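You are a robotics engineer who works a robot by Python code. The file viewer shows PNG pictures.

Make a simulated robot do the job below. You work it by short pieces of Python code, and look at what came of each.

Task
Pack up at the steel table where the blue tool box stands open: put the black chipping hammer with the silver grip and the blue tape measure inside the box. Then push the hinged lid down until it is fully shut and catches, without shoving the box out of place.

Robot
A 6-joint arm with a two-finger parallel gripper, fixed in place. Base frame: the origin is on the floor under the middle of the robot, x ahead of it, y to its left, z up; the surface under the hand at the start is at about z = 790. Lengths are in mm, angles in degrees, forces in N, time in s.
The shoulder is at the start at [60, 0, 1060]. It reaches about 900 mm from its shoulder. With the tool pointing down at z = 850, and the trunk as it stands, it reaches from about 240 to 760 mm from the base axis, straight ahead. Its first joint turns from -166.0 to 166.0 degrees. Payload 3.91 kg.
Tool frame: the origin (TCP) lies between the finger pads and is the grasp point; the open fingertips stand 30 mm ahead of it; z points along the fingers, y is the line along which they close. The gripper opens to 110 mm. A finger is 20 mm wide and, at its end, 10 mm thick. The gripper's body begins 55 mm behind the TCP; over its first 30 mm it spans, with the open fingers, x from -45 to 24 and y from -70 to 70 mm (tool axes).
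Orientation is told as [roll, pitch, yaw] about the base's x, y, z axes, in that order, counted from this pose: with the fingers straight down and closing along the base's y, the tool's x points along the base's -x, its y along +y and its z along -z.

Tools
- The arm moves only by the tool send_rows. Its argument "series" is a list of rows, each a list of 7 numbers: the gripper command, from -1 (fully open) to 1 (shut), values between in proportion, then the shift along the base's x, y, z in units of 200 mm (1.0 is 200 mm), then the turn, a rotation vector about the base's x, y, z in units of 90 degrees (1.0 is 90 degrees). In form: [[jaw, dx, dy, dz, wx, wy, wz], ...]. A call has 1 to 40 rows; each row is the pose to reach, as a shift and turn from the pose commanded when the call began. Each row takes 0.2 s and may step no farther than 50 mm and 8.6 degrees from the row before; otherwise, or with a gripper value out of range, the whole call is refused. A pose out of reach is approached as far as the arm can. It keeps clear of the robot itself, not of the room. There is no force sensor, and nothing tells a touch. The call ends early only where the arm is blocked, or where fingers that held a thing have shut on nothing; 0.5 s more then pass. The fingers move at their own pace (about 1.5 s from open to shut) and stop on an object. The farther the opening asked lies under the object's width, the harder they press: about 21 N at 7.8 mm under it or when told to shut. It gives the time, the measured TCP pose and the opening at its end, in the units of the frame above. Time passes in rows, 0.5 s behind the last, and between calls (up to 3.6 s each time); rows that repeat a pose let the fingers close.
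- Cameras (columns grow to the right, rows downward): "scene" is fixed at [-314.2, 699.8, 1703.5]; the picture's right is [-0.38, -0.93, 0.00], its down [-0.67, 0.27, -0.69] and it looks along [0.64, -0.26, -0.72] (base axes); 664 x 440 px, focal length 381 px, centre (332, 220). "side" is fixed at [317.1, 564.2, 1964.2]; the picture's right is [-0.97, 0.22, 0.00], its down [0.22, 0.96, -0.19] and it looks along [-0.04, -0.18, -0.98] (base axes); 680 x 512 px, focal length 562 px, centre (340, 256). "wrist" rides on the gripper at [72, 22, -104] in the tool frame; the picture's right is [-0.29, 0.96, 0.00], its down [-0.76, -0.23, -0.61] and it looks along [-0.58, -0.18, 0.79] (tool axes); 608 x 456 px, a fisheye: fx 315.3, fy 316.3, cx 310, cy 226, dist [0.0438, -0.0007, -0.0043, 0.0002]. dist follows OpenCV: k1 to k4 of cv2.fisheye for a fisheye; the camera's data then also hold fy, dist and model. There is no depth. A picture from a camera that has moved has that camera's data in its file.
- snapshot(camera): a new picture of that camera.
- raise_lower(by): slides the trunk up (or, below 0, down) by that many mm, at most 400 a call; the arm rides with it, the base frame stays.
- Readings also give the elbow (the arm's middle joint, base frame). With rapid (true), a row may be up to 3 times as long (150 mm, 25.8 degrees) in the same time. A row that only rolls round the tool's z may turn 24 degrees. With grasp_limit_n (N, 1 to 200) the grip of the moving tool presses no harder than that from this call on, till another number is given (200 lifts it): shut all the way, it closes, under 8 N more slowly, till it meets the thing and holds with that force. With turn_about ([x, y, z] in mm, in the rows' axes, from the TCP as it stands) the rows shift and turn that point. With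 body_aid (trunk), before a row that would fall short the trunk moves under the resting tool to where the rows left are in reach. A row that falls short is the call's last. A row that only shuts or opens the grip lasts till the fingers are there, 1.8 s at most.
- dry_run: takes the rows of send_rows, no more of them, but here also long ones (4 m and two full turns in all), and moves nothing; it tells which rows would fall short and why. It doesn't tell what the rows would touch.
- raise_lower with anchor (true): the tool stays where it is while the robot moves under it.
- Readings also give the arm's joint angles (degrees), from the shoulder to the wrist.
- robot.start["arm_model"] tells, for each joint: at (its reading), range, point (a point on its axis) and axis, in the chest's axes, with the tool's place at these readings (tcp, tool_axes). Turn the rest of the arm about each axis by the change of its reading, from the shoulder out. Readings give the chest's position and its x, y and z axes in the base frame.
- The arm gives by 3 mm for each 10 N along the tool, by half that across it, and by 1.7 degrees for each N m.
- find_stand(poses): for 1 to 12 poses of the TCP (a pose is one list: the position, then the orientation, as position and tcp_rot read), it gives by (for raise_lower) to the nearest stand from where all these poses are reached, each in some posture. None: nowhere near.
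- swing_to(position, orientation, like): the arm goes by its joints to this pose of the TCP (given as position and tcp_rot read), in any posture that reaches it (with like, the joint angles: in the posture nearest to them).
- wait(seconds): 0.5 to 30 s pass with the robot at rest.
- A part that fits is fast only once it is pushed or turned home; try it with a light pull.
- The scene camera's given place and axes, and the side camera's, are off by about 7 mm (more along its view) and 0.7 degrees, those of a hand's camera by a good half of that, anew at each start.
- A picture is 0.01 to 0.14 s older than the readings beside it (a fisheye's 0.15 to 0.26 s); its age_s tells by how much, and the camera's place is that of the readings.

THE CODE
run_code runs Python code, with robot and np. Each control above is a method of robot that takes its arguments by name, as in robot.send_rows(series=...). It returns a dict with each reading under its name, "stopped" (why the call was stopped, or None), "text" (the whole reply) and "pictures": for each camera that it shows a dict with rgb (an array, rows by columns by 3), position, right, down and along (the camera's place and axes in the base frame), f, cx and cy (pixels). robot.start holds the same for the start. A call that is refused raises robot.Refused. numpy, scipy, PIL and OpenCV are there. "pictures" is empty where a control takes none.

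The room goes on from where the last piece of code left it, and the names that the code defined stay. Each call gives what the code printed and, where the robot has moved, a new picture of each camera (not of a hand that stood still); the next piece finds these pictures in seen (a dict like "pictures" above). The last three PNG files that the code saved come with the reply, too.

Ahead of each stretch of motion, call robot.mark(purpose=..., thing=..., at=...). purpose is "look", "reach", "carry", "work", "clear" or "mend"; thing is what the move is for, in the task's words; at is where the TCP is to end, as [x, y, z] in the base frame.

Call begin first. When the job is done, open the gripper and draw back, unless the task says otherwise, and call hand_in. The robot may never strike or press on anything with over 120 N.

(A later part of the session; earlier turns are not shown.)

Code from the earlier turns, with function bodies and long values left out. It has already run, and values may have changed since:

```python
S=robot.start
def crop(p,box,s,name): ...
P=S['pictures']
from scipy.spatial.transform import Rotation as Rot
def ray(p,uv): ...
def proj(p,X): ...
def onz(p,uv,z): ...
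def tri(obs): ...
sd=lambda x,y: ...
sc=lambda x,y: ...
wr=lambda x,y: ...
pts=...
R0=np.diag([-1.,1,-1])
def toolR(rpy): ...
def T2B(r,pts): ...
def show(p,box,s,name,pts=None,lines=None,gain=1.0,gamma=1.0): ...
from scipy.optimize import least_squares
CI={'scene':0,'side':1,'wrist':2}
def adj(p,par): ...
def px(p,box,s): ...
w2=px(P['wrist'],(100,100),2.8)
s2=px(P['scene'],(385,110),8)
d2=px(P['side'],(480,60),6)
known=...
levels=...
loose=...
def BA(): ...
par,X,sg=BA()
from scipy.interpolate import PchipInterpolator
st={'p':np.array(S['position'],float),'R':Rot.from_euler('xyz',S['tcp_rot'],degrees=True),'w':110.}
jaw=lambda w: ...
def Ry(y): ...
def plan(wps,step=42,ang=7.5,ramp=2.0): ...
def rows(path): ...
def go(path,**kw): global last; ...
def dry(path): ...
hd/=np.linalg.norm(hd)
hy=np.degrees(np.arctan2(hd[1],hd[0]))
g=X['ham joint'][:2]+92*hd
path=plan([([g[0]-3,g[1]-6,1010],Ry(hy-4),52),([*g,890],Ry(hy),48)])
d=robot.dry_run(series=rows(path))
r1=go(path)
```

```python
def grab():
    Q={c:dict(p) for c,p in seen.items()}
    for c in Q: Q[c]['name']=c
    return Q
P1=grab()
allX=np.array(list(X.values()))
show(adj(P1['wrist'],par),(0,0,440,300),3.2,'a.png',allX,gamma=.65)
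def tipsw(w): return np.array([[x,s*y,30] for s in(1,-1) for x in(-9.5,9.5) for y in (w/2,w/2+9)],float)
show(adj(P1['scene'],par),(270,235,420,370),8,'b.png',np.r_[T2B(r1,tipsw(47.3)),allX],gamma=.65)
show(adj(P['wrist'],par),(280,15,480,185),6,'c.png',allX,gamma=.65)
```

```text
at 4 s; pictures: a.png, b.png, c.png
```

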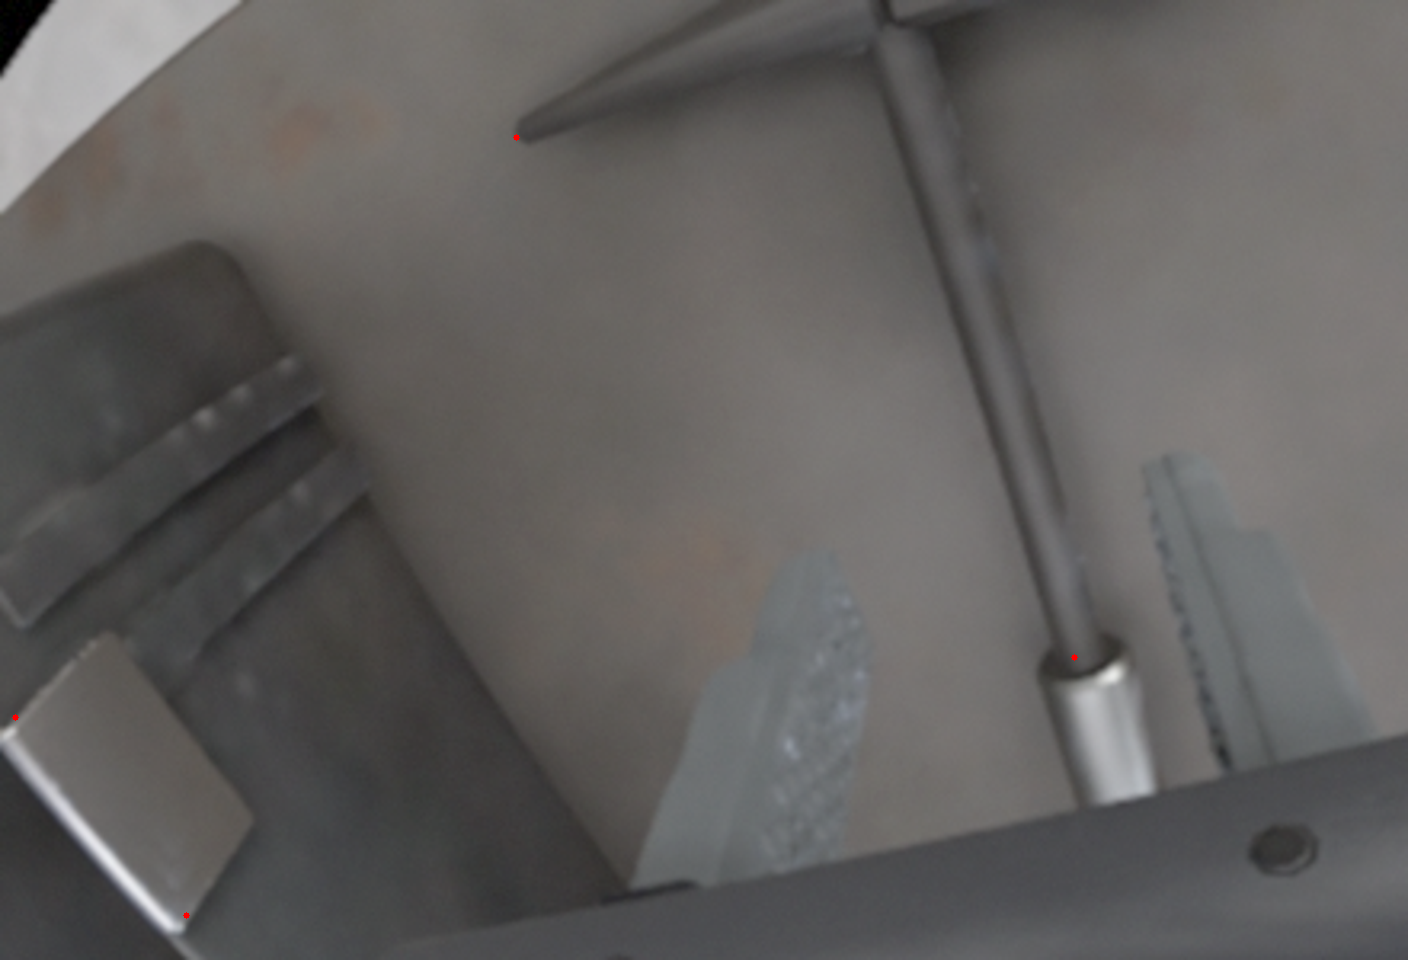

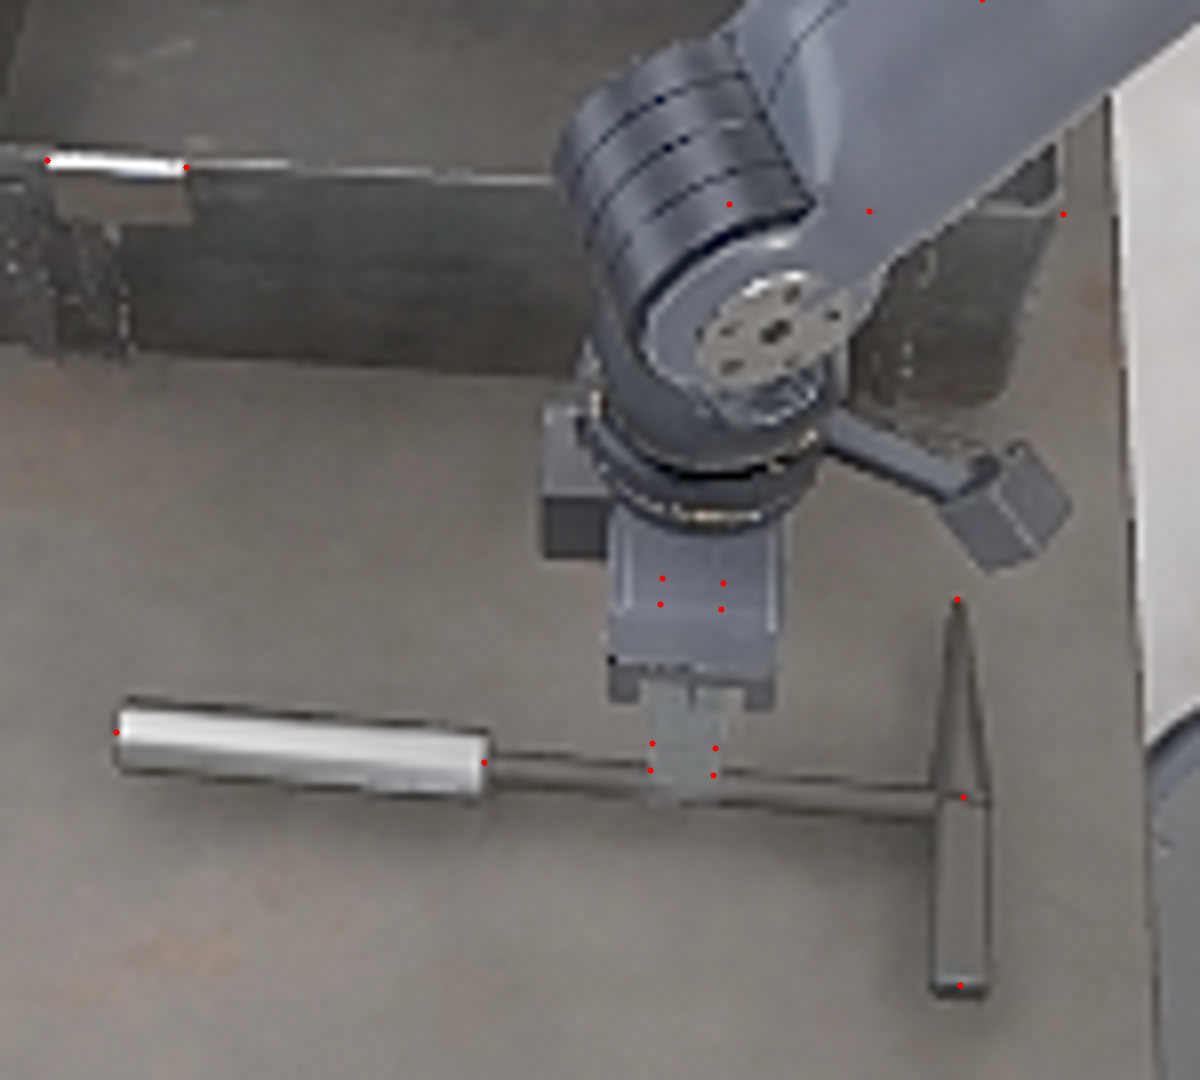

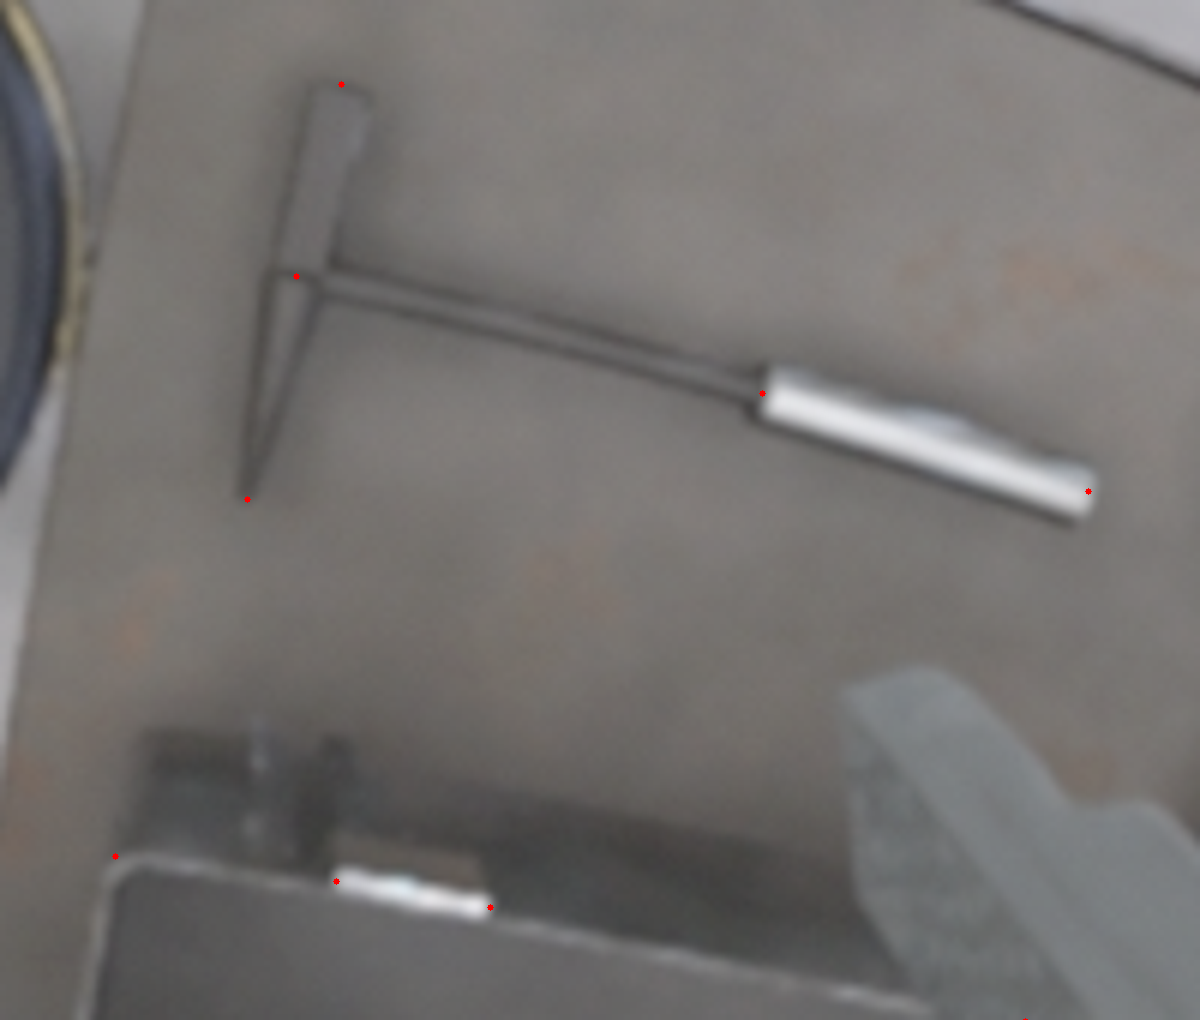

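```python
w3=px(P1['wrist'],(0,0),3.2); w4=px(P['wrist'],(280,15),6); s3=px(P1['scene'],(270,235),8)
pts['ham tip'].append(w3(519,131))
pts['grip start']=[sd(966,616),s3(487,763),w4(757,392),w3(1080,656)]
pts['latch1 a'].append(w3(3,733)); pts['latch1 b'].append(w3(176,930)); loose['latch1 a']=loose['latch1 b']=.8
pts['rust1']=[w3(298,140),w4(133,645),sd(847,330),sc(1072,745)]; loose['rust1']=1.2
pts['keeper lo b']=[w3(254,822),w4(478,857),sc(922,629)]; loose['keeper lo b']=1
pts['keeper lo a']=[w3(112,634),w4(333,831),sc(991,633)]; loose['keeper lo a']=1
known+= [(T2B(r1,[9.5,23.7,30])[0],w3(1144,465),2),(T2B(r1,[9.5,-23.7,30])[0],w3(832,549),2),(T2B(r1,[0,33,30])[0],s3(682,796),1)]
par,X,sg=BA()
for k in X: print(k,X[k],sg[k])
W=adj(P1['wrist'],par)
for a in [(1040,670),(1128,655),(877,60),(940,50),(1049,630),(1092,620)]: print(onz(W,w3(*a)[1],X['grip start'][2]))
```

```text
cost 17.600807219762682 98
[[2.13, -2.76, 3.77, -0.19, 0.09, 0.4], [2.12, 0.06, 8.58, 0.07, 0.35, -0.19], [-1.64, 3.0, -1.11, -0.06, 0.19, -0.08]]
ham tip [118.9 357.1 800.8] [1.3 1.  3.4]
ham chisel [  2.1 419.4 802.9] [1.2 1.1 3.9]
ham joint [ 54.3 391.  807.2] [1.3 1.1 3.7]
grip start [125.9 524.  798.6] [1.2 1.4 2.8]
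grip end [179.8 631.  804.1] [2.1 1.8 4.6]
latch1 a [205.5 356.7 910.8] [1.4 0.8 1.3]
latch1 b [225.2 396.8 910.7] [1.6 0.7 1.3]
latch2 a [307.9 556.1 910.7] [1.9 1.4 1.3]
latch2 b [328.4 597.7 910.7] [2.  1.5 1.3]
rim FR [180.6 297.9 908.8] [2.  1.8 3.6]
rim FL [359.8 649.1 908.8] [2.8 2.3 3.6]
rim BR [361.3 204.3 908.8] [3.3 3.3 3.6]
rim BL [542.4 558.6 908.8] [3.8 2.9 3.6]
floor BR [357.  217.8 795.2] [3.2 3.3 6.1]
floor BL [527.  553.3 795.2] [3.9 2.6 6.1]
tape btn [304.5 711.2 846.2] [2.2 1.8 3.1]
pipe top [221.  723.2 852.9] [1.9 1.7 3.1]
rust top [ 395.3  774.2 1046.1] [3.7 3.2 4.9]
table c [-100.8  409.5  802.7] [2.5 3.  7.9]
lidlatch1 [ 457.8  253.  1118.9] [2.8 2.5 3.6]
lidlatch2 [ 560.2  453.1 1118.9] [3.3 2.2 3.6]
rust1 [158.1 307.9 785.8] [2.2 2.  4.2]
keeper lo b [222.  397.9 884.7] [2.8 0.9 2.3]
keeper lo a [202.4 359.  884. ] [2.7 1.2 2.4]
[135.3 520.4 798.6]
[117.3 531.9 798.6]
[ 64.1 401.4 798.6]
[ 54.8 408.3 798.6]
[126.1 513.6 798.6]
[117.1 518.6 798.6]
at 4 s; pictures: none, as the robot has not moved
```

```python
path=plan([([96.6,474,820.7],Ry(hy),44,25)])
path.append((path[-1][0],path[-1][1],0))
r2=go(path)
```

```text
time_s: 6.7
position: [96.7, 472.0, 822.1]
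tcp_rot: [-0.1, 0.2, 62.4]
grip_width: 11.6
joint angles: [-85.5, 53.3, 0.0, 85.5, 0.0, 41.3, 23.1]
elbow: [79.6, 271.4, 1301.0]
joints allow a turn about the tool's z of: [150.0, -190.0]
trunk travel left (down, up): [-500.0, 90.0]
chest position: [-0.3, 2.2, 1059.7]
chest axes: [[1.0, 0.0, 0.0002], [0.0, 1.0, -0.0017], [-0.0002, 0.0017, 1.0]]
stopped None cmd [ 96.6 474.  820.7] [ 0.   0.  62.4]
at 7 s; pictures: scene, wrist, side
```

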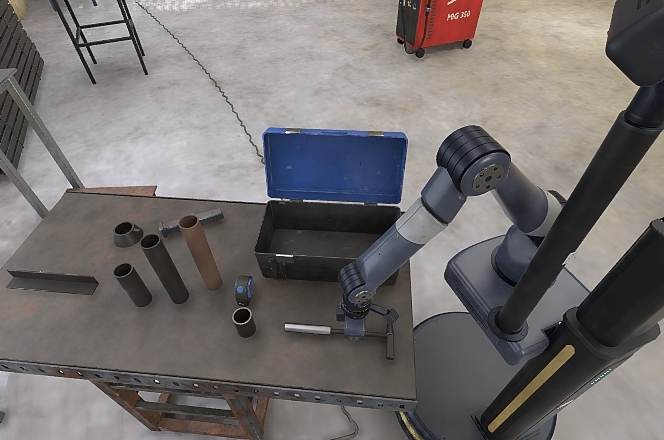

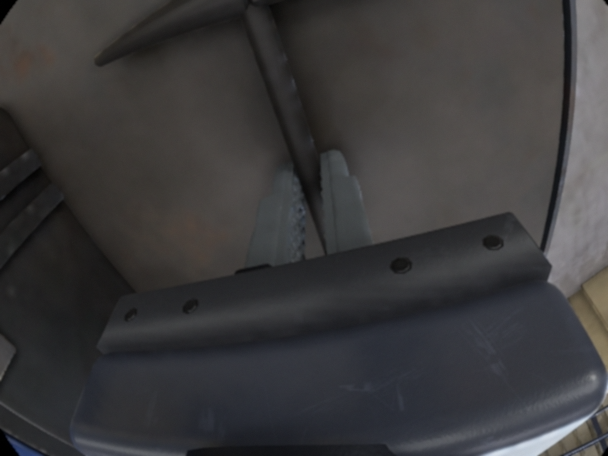

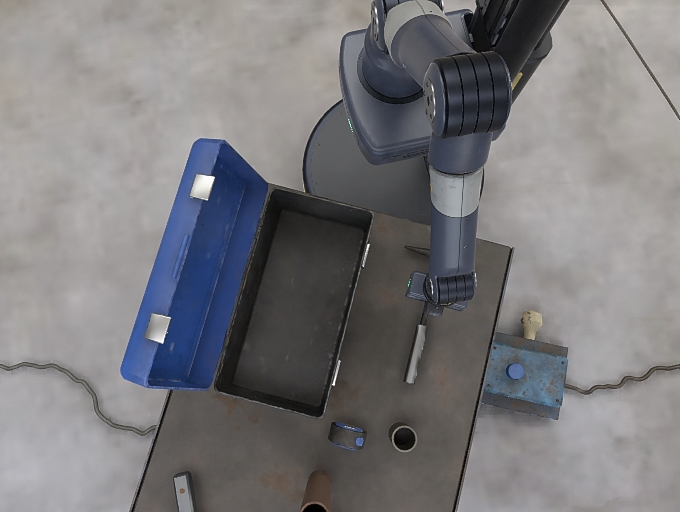

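```python
P2=grab()
C=np.mean([X[k] for k in ['rim FR','rim FL','rim BR','rim BL']],0); C[2]=0
U=X['rim FL']-X['rim FR']+X['rim BL']-X['rim BR'];U[2]=0;U/=np.linalg.norm(U);V=np.array([U[1],-U[0],0]);Z=np.array([0,0,1.])
by=np.degrees(np.arctan2(U[1],U[0]))
B=lambda u,v,z:C+u*U+v*V+z*Z
iB=lambda p:np.array([(np.array(p)-C)@U,(np.array(p)-C)@V,p[2]])
print(by,C,iB(st['p']))
for k in X: print(k,iB(X[k]))
robot.mark(purpose='carry',thing='black chipping hammer',at=[float(v) for v in B(-40,12,827)])
h0=iB(st['p'])
r3=go(plan([(B(h0[0],h0[1]+1,860),Ry(hy),0,25),(B(h0[0]+4,h0[1]+15,940),Ry(hy),0,32)]))
```

```text
62.94547781337634 [361.  427.5   0. ] [ -78.8 -256.7  820.7]
ham tip [-172.8 -183.7  800.8]
ham chisel [-170.4 -316.   802.9]
ham joint [-172.  -256.6  807.2]
grip start [ -20.9 -253.3  798.6]
grip end [  98.8 -254.   804.1]
latch1 a [-133.8 -106.3  910.8]
latch1 b [ -89.  -107.   910.7]
latch2 a [  90.4 -105.8  910.7]
latch2 b [ 136.7 -106.5  910.7]
rim FR [-197.5 -101.7  908.8]
rim FL [ 196.9 -101.9  908.8]
rim BR [-198.6  101.7  908.8]
rim BL [199.2 101.9 908.8]
floor BR [-188.6   91.8  795.2]
floor BL [187.5  90.6 795.2]
tape btn [ 226.9 -179.4  846.2]
pipe top [ 199.7 -259.3  852.9]
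rust top [ 324.4 -127.2 1046.1]
table c [-226.1 -403.2  802.7]
lidlatch1 [-111.4  165.5 1118.9]
lidlatch2 [ 113.4  165.7 1118.9]
rust1 [-198.7 -126.4  785.8]
keeper lo b [ -89.6 -110.4  884.7]
keeper lo a [-133.1 -110.1  884. ]
time_s: 8.6
position: [111.7, 468.8, 940.3]
tcp_rot: [-0.1, 0.5, 62.4]
grip_width: 11.5
joint angles: [-83.6, 39.6, 0.0, 84.2, 0.1, 56.5, 21.1]
elbow: [86.7, 207.7, 1358.3]
joints allow a turn about the tool's z of: [150.0, -190.0]
trunk travel left (down, up): [-500.0, 90.0]
chest position: [-0.2, 2.3, 1059.7]
chest axes: [[1.0, 0.0, 0.0001], [0.0, 1.0, -0.0018], [-0.0001, 0.0018, 1.0]]
stopped None cmd [111.8 470.7 940. ] [ 0.   0.  62.4]
at 9 s; pictures: scene, wrist, side
```

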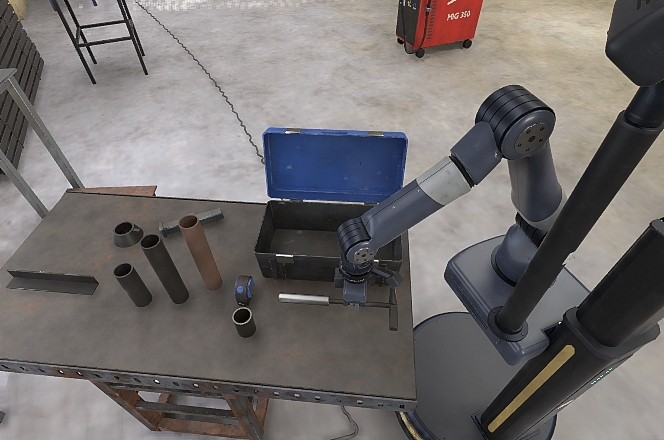

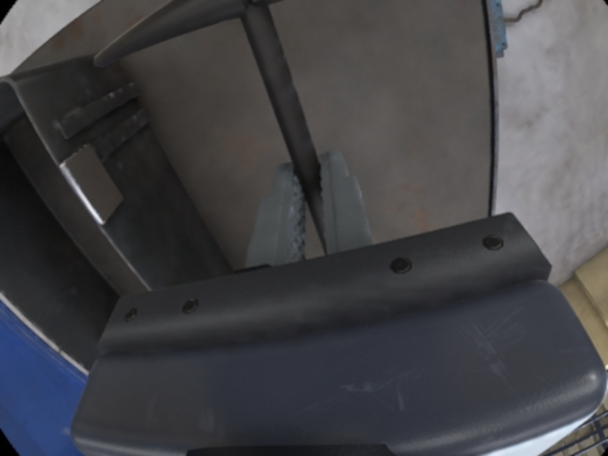

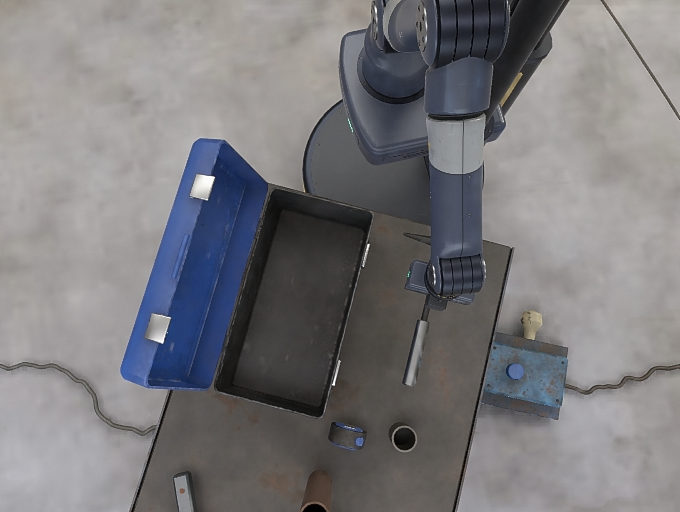

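```python
P3=grab()
r4=go(plan([(B(-70,-200,978),Ry(hy),0),(B(-55,-90,985),Ry(hy-2),0),(B(-43,-5,972),Ry(by-3.5),0),(B(-40,11,925),Ry(by-4),0,32),(B(-40,11,880),Ry(by-4),0,30)]))
```

```text
time_s: 11.4
position: [353.7, 384.3, 881.2]
tcp_rot: [0.0, 0.2, 58.9]
grip_width: 11.5
joint angles: [-52.5, 47.2, 0.0, 83.3, 0.2, 49.4, -6.5]
elbow: [210.0, 198.1, 1326.5]
joints allow a turn about the tool's z of: [180.0, -160.0]
trunk travel left (down, up): [-500.0, 90.0]
chest position: [1.5, 1.2, 1059.6]
chest axes: [[1.0, 0.0, -0.0006], [0.0, 1.0, -0.0017], [0.0006, 0.0017, 1.0]]
stopped None cmd [352.6 386.8 880. ] [ 0.   0.  58.9]
at 11 s; pictures: scene, wrist, side
```

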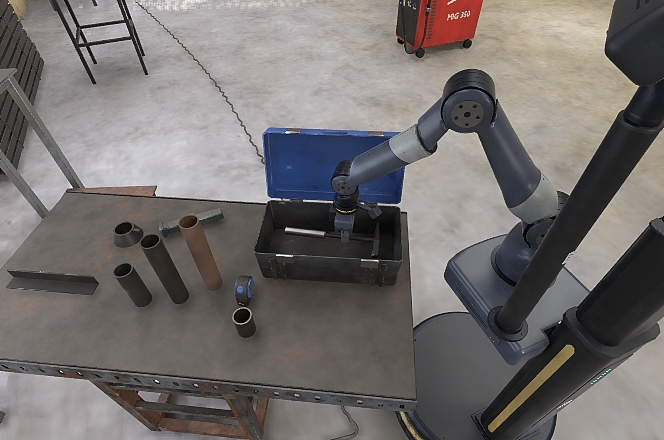

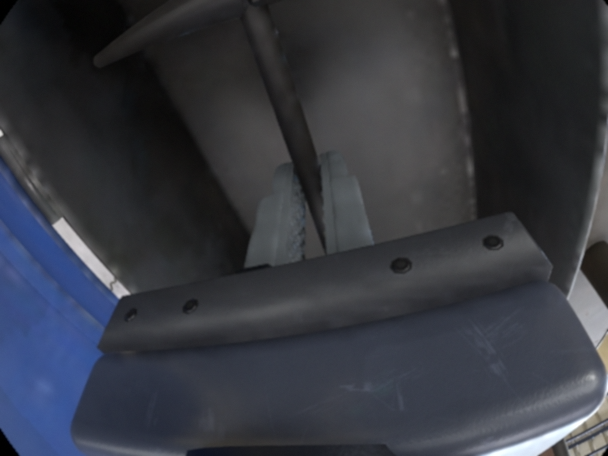

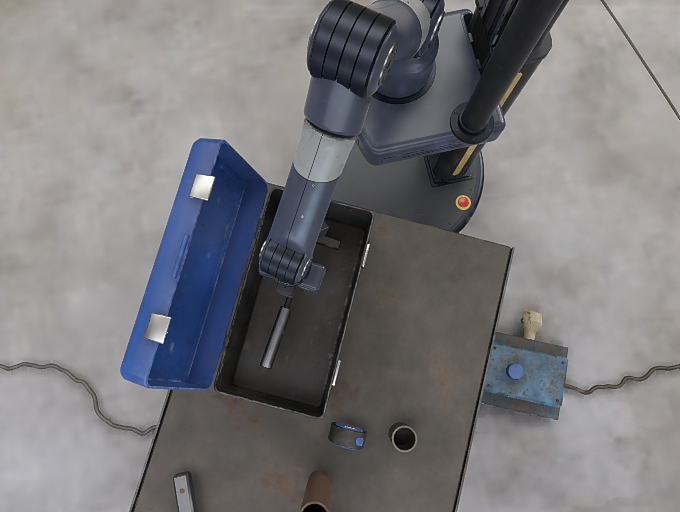

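```python
P4=grab()
W=adj(P4['wrist'],par)
def rect(a,b,z): return [B(-a,-b,z),B(a,-b,z),B(a,b,z),B(-a,b,z),B(-a,-b,z)]
L=[rect(188,91,795),rect(198,102,909)]
show(W,(0,0,608,330),2.4,'a.png',lines=L,gamma=.55)
show(adj(P4['side'],par),(200,170,400,430),5,'b.png',lines=L,gamma=.55)
show(adj(P3['wrist'],par),(0,0,300,370),3.4,'c.png',lines=L+[rect(198,102,790)],gamma=.55)
for z in (790,795,800):
    print(z,[iB(onz(W,q,z))[:2] for q in [(150,62),(190,137),(243,228),(459,60),(472,130),(477,210)]])
```

```text
790 [array([-127.1,   91.2]), array([-69.2,  92.2]), array([14.9, 93.3]), array([-57.8, -93. ]), array([ -6.7, -94.8]), array([ 66. , -93.9])]
795 [array([-126.7,   88.6]), array([-70.3,  89.6]), array([11.7, 90.7]), array([-59.1, -90.9]), array([ -9.3, -92.7]), array([ 61.6, -91.8])]
800 [array([-126.3,   86. ]), array([-71.3,  87. ]), array([ 8.6, 88.1]), array([-60.5, -88.8]), array([-11.9, -90.6]), array([ 57.2, -89.7])]
at 11 s; pictures: a.png, b.png, c.png
```

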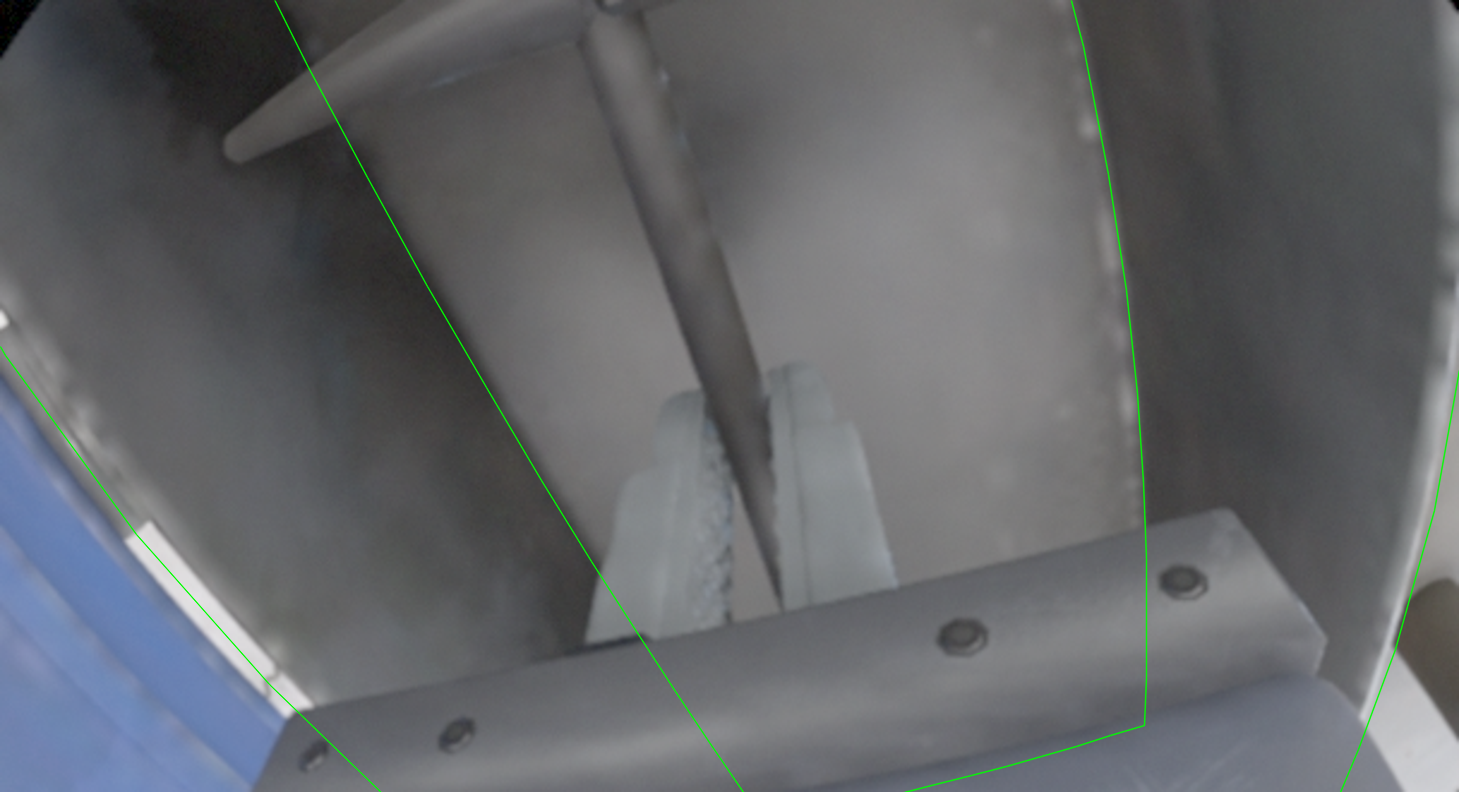

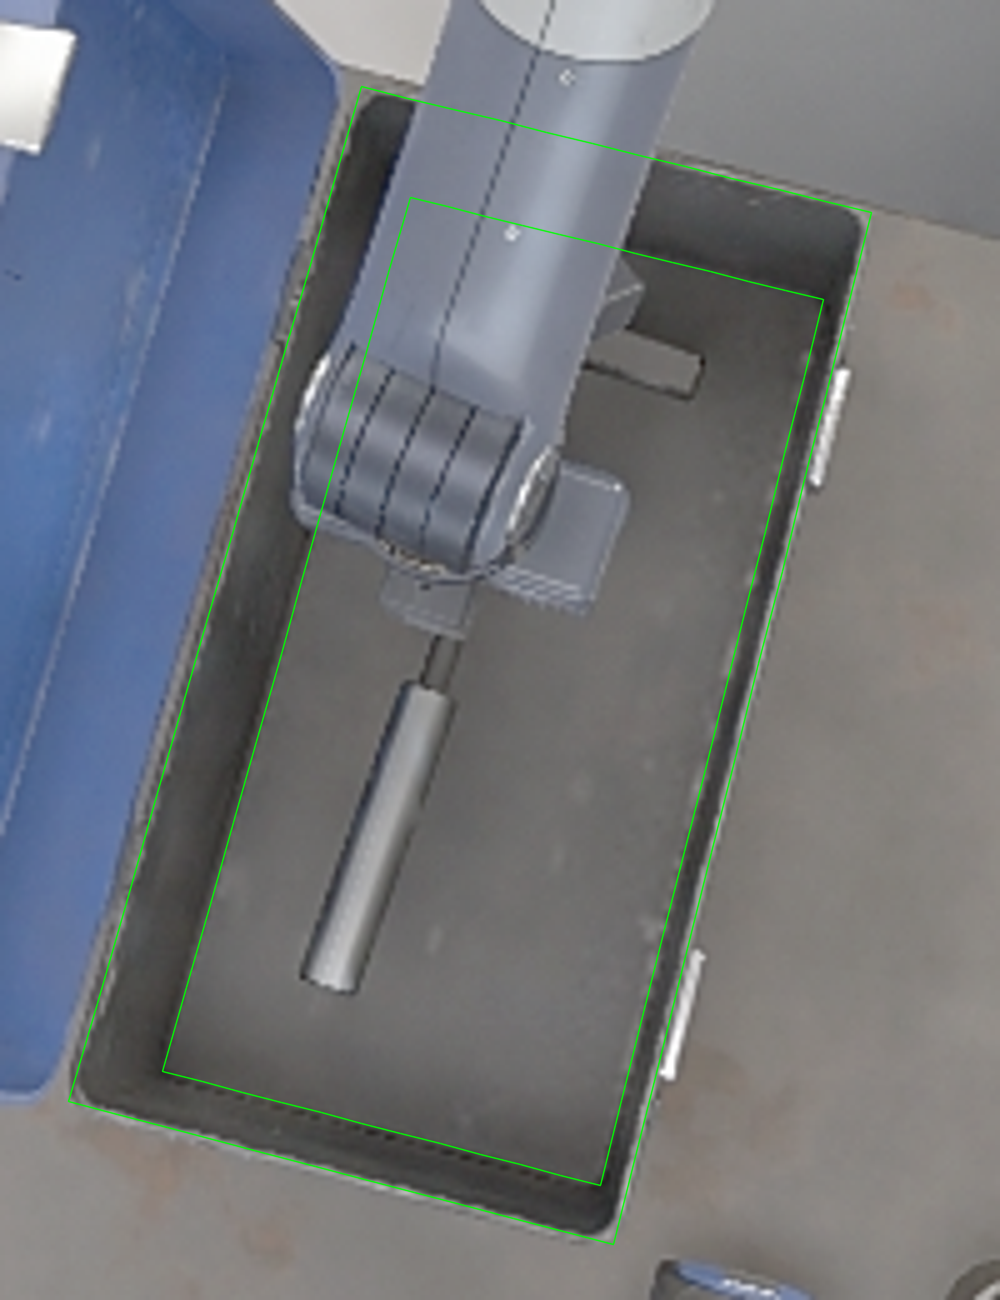

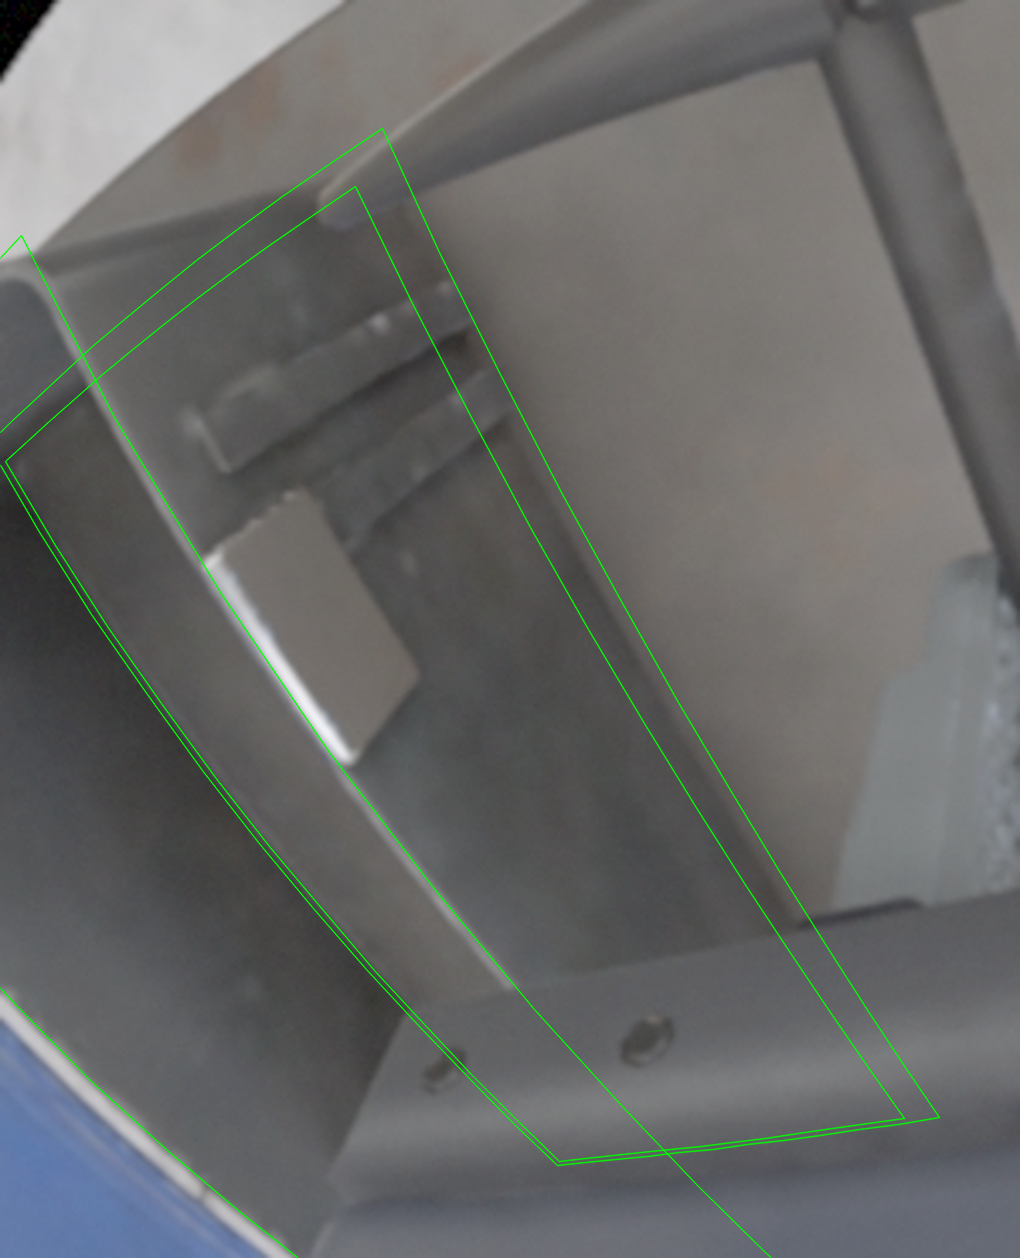

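```python
r5=go(plan([(B(-40,11,825),Ry(by-4),0,20)]))
robot.mark(purpose='clear',thing='black chipping hammer',at=[float(v) for v in B(-30,0,960)])
r6=go([(st['p'],st['R'],40)])
```

```text
time_s: 12.8
position: [352.3, 384.4, 826.4]
tcp_rot: [0.0, 0.2, 58.9]
grip_width: 11.5
joint angles: [-52.7, 53.6, 0.0, 83.6, 0.2, 42.7, -6.4]
elbow: [226.1, 219.0, 1299.2]
joints allow a turn about the tool's z of: [180.0, -160.0]
trunk travel left (down, up): [-500.0, 90.0]
chest position: [1.5, 1.1, 1059.6]
chest axes: [[1.0, 0.0, -0.0006], [0.0, 1.0, -0.0017], [0.0006, 0.0017, 1.0]]
stopped None cmd [352.6 386.8 825. ] [ 0.   0.  58.9]
time_s: 13.5
position: [352.6, 384.4, 826.1]
tcp_rot: [0.1, 0.0, 58.9]
grip_width: 39.8
joint angles: [-52.7, 53.7, 0.0, 83.4, 0.2, 42.8, -6.4]
elbow: [226.1, 219.0, 1299.2]
joints allow a turn about the tool's z of: [180.0, -160.0]
trunk travel left (down, up): [-500.0, 90.0]
chest position: [1.3, 1.0, 1059.7]
chest axes: [[1.0, 0.0, -0.0005], [0.0, 1.0, -0.0015], [0.0005, 0.0015, 1.0]]
stopped None cmd [352.6 386.8 825. ] [ 0.   0.  58.9]
at 14 s; pictures: scene, wrist, side
```

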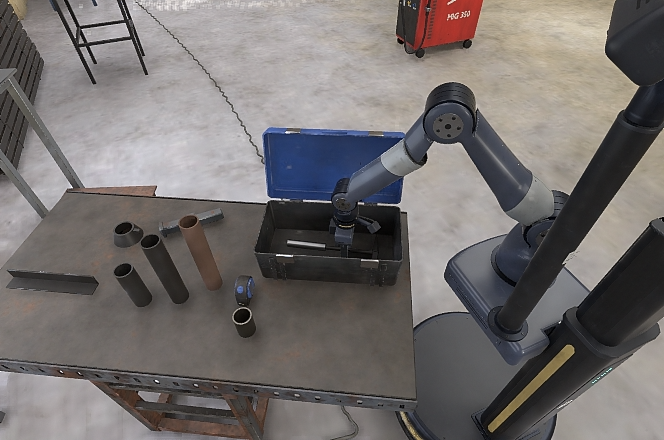

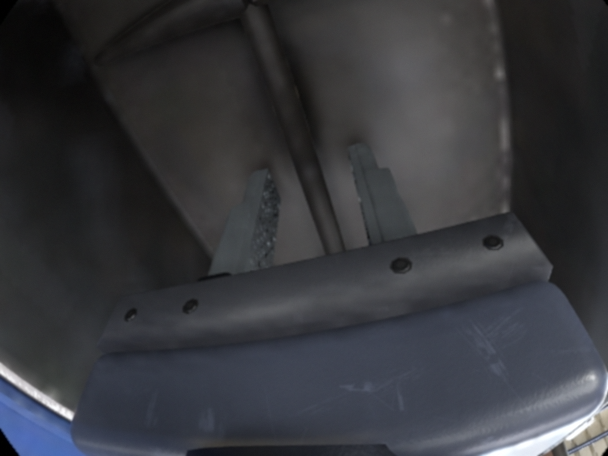

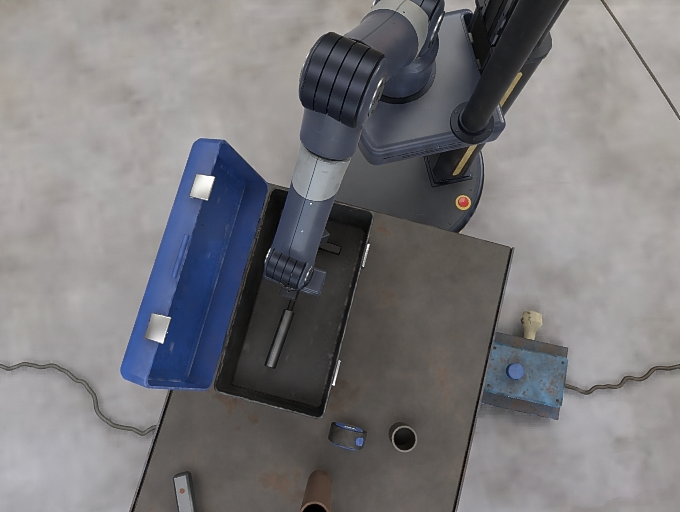

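```python
P6=grab()
def tapeL(c,yaw,r=35,t=17,r2=27,t2=20):
    n=np.array([np.cos(np.radians(yaw)),np.sin(np.radians(yaw)),0]);m=np.array([n[1],-n[0],0]);a=np.linspace(0,2*np.pi,25)[:,None]
    return [c+s*tt*n+rr*(np.cos(a)*m+np.sin(a)*Z) for s in(1,-1) for rr,tt in((r,t),(r2,t2))]
tc=B(225,-157,823); print(tc)
L=tapeL(tc,61)
show(adj(P6['side'],par),(315,405,380,470),14,'a.png',lines=L,gamma=.7)
show(adj(P6['scene'],par),(220,265,270,315),18,'b.png',lines=L,gamma=.7)
show(adj(P['wrist'],par),(470,125,525,185),16,'c.png',lines=L,gamma=.7)
def lean(yaw,t):
    m=np.array([np.sin(np.radians(yaw)),-np.cos(np.radians(yaw)),0])
    return Rot.from_rotvec(m*t,degrees=True)*Ry(yaw-90)
print(lean(61,14).apply([0,0,-100]))
for t in (10,12,13,14,16):
    R=lean(61,t); p=tc-12*R.apply([0,0,-1]); print(t,p); dry([(B(0,0,990),Ry(30),70),(p,R,70)])
```

```text
[323.6 699.3 823. ]
[ 11.7  21.2 -97. ]
10 [322.5 697.4 834.8]
would fall short: row 2 (row 2: joint 3 at its end (1 is at the shoulder); short by 12.0 mm and 2.0 degrees; no clear posture reaches the last pose from here; it does with the tool turned by [29.0, 8.0, 4.0] degrees about the base axes; with body_aid the robot looks for a place from which the rows are in reach)
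12 [322.3 697.1 834.7]
every row is in reach
13 [322.2 696.9 834.7]
every row is in reach
14 [322.1 696.7 834.6]
every row is in reach
16 [322.  696.4 834.5]
every row is in reach
at 14 s; pictures: scene, wrist, side, a.png, b.png, c.png
```

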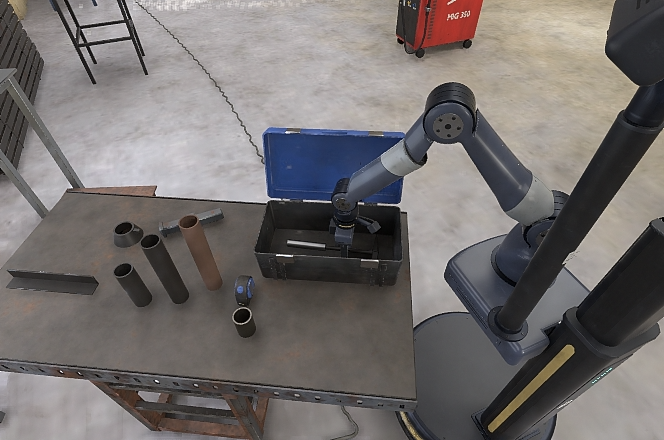

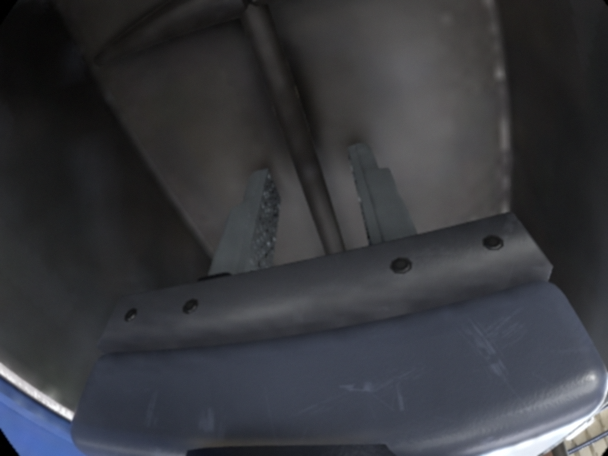

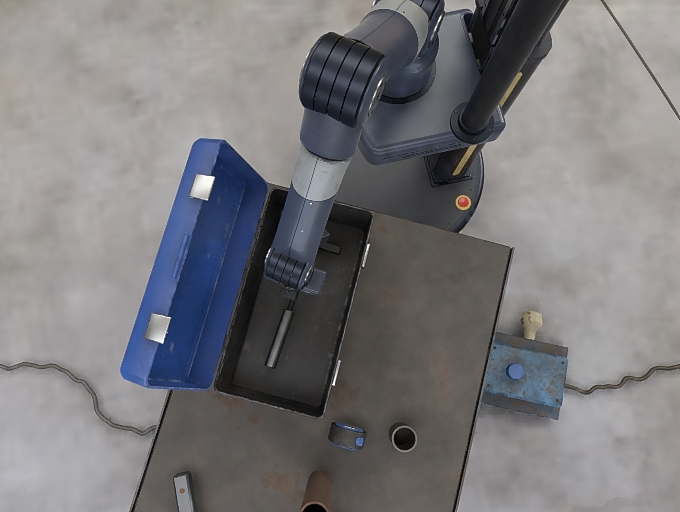

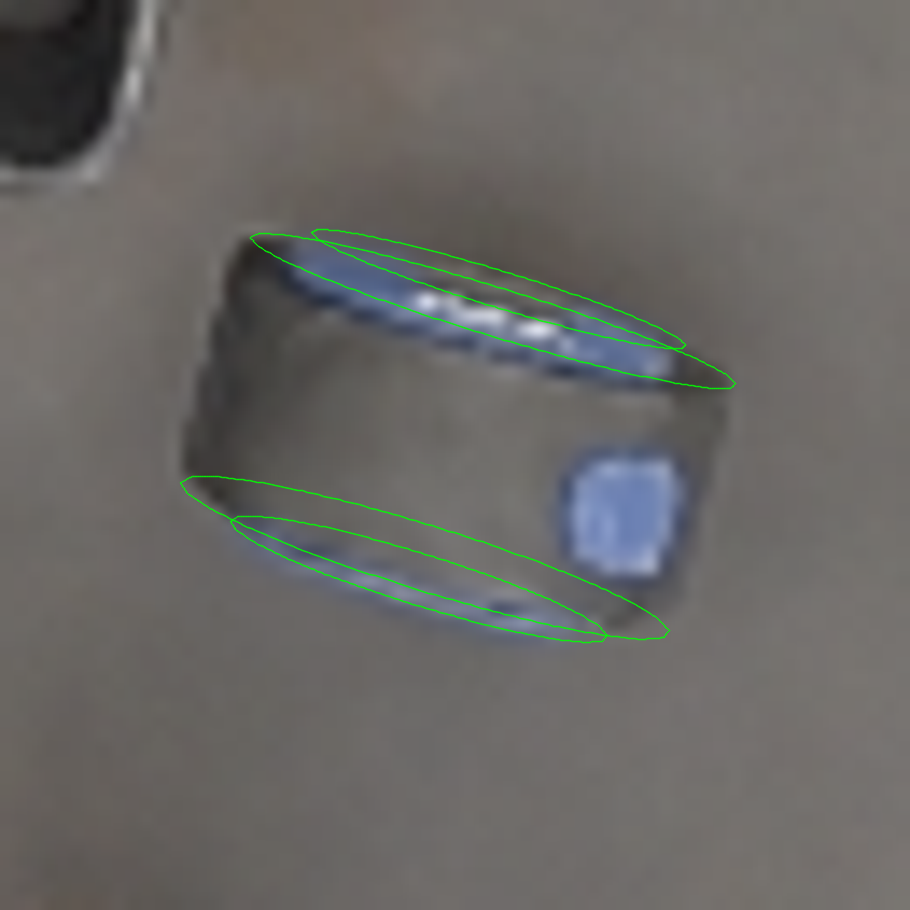

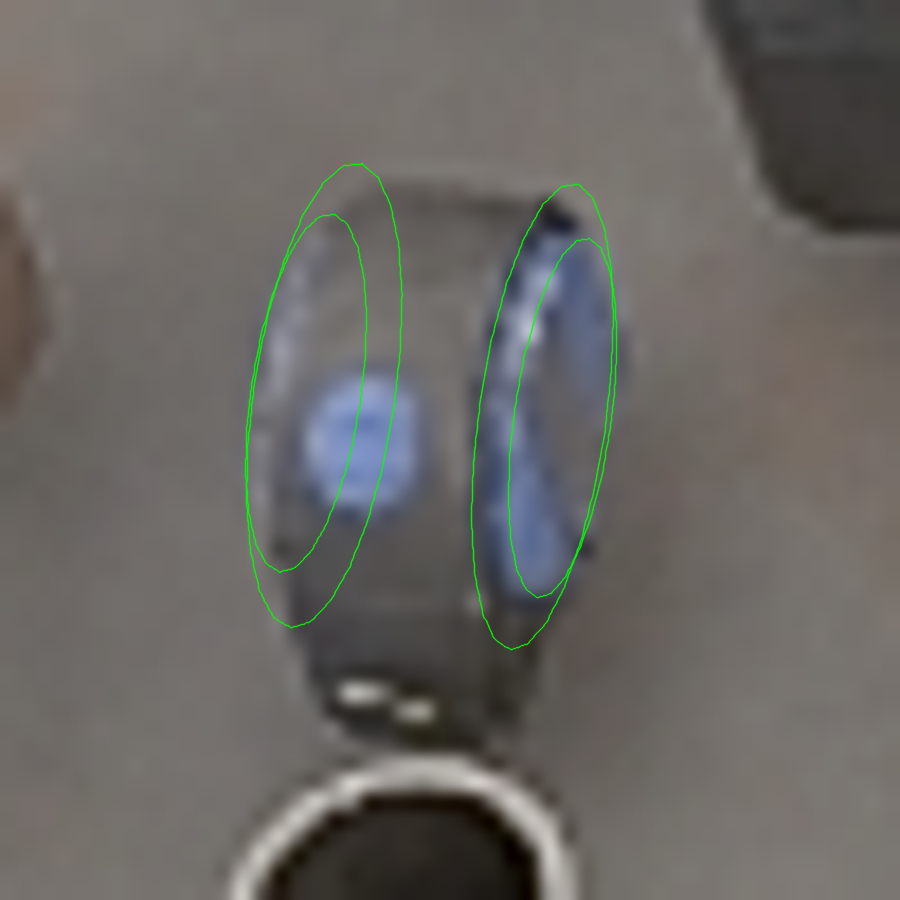

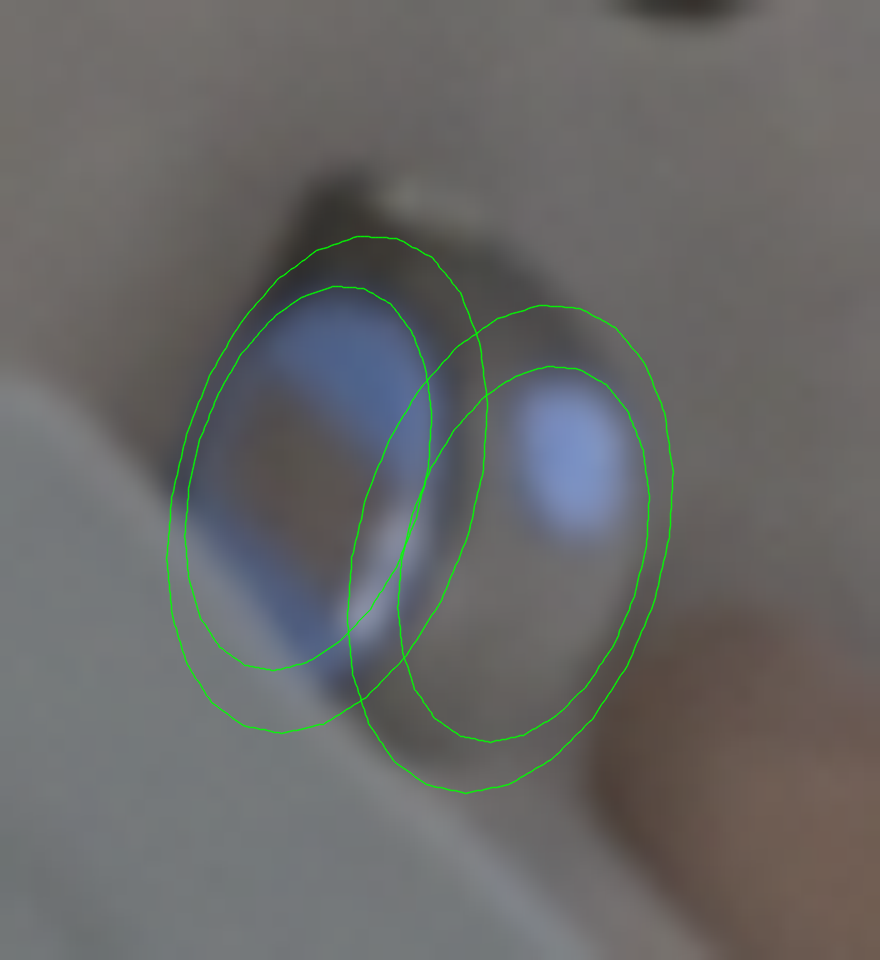

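```python
tc=B(224.5,-157.5,821); Rt=lean(61.5,14); zt=Rt.apply([0,0,-1])
off=np.array([0,2.2,-1.2])
gt=tc-17*zt+off
wps=[(B(-38,8,880),Ry(by-6),44,35),(B(10,-30,975),lean(by+58,3),62),(B(110,-115,1000),lean(by+20,9),70),(B(178,-154,978),lean(63,13.5),70),(gt-75*zt,Rt,70,30)]
path=plan(wps)
def handpts(w):
    return np.array([[x,s*y,30] for s in(1,-1) for x in(-10,10) for y in (w/2,w/2+10)]+[[x,y,-55] for x in(-45,24) for y in(-70,70)]+[[90,22,-85]],float)
for p,R,w in path:
    H=p+handpts(w)@(R.as_matrix()@R0).T; Hb=np.array([iB(h) for h in H])
    print(iB(p),R.as_euler('xyz',degrees=True),round(w),'tips z',Hb[:8,2].min().round(),'v',Hb[:8,1].min().round(),Hb[:8,1].max().round(),'body z',Hb[8:,2].min().round(),'vmax',Hb[8:,1].max().round(),'umax',Hb[:,0].max().round())
dry(path+[(gt,Rt,70)])
```

```text
[-40.   10.9 832.9] [ 0.   0.  58.9] 40 tips z 803.0 v -20.0 42.0 body z 888.0 vmax 84.0 umax 10.0
[-39.4   9.9 856.1] [ 0.   0.  58.2] 42 tips z 826.0 v -22.0 42.0 body z 911.0 vmax 83.0 umax 11.0
[-37.6   7.5 884.2] [ 0.  -0.  56.6] 44 tips z 854.0 v -26.0 41.0 body z 939.0 vmax 82.0 umax 15.0
[-30.7   1.7 912.6] [ 0.4 -0.  52.3] 49 tips z 882.0 v -34.0 37.0 body z 967.0 vmax 79.0 umax 26.0
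[-18.4  -7.8 940.3] [ 1.2 -0.1 45.4] 54 tips z 910.0 v -47.0 30.0 body z 994.0 vmax 74.0 umax 45.0
[ -3.5 -19.3 962.8] [ 2.2 -0.  37.6] 59 tips z 931.0 v -60.0 20.0 body z 1015.0 vmax 65.0 umax 66.0
[ 11.  -30.8 975.5] [ 3.1 -0.  30.5] 62 tips z 943.0 v -72.0 8.0 body z 1027.0 vmax 55.0 umax 85.0
[ 25.2 -43.3 982.5] [ 3.9 -0.  24.1] 64 tips z 950.0 v -84.0 -6.0 body z 1033.0 vmax 42.0 umax 102.0
[ 40.5 -57.6 988.5] [ 4.8 -0.  17.8] 66 tips z 955.0 v -97.0 -22.0 body z 1037.0 vmax 27.0 umax 118.0
[ 56.7 -72.9 993.4] [ 5.9  0.  11.4] 68 tips z 959.0 v -110.0 -40.0 body z 1041.0 vmax 9.0 umax 135.0
[ 74.  -88.3 997. ] [6.9 0.  5.1] 69 tips z 962.0 v -122.0 -58.0 body z 1043.0 vmax -10.0 umax 151.0
[  92.2 -102.9  999.3] [ 8.   0.  -1.2] 70 tips z 963.0 v -133.0 -76.0 body z 1044.0 vmax -29.0 umax 167.0
[ 111.5 -115.9 1000. ] [ 9.1 -0.  -7.5] 70 tips z 963.0 v -142.0 -93.0 body z 1043.0 vmax -47.0 umax 183.0
[ 134.4 -129.6  996.8] [ 10.6  -0.1 -15. ] 70 tips z 959.0 v -150.0 -112.0 body z 1038.0 vmax -69.0 umax 201.0
[ 158.4 -143.3  989.3] [ 12.4  -0.1 -22.5] 70 tips z 950.0 v -157.0 -130.0 body z 1028.0 vmax -92.0 umax 218.0
[ 176.6 -153.3  979.3] [ 13.5  -0.  -26.8] 70 tips z 940.0 v -163.0 -143.0 body z 1016.0 vmax -108.0 umax 232.0
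[ 188.2 -158.2  964. ] [ 13.7   0.  -27.7] 70 tips z 924.0 v -169.0 -148.0 body z 1001.0 vmax -113.0 umax 243.0
[ 198.2 -160.4  939.4] [ 13.9   0.  -28.3] 70 tips z 899.0 v -171.0 -149.0 body z 976.0 vmax -114.0 umax 253.0
[ 203.2 -159.7  917. ] [ 14.    0.  -28.5] 70 tips z 877.0 v -171.0 -148.0 body z 953.0 vmax -113.0 umax 258.0
[ 204.2 -159.1  909.1] [ 14.    0.  -28.5] 70 tips z 869.0 v -170.0 -148.0 body z 945.0 vmax -113.0 umax 259.0
every row is in reach
at 14 s; pictures: scene, wrist, side
```

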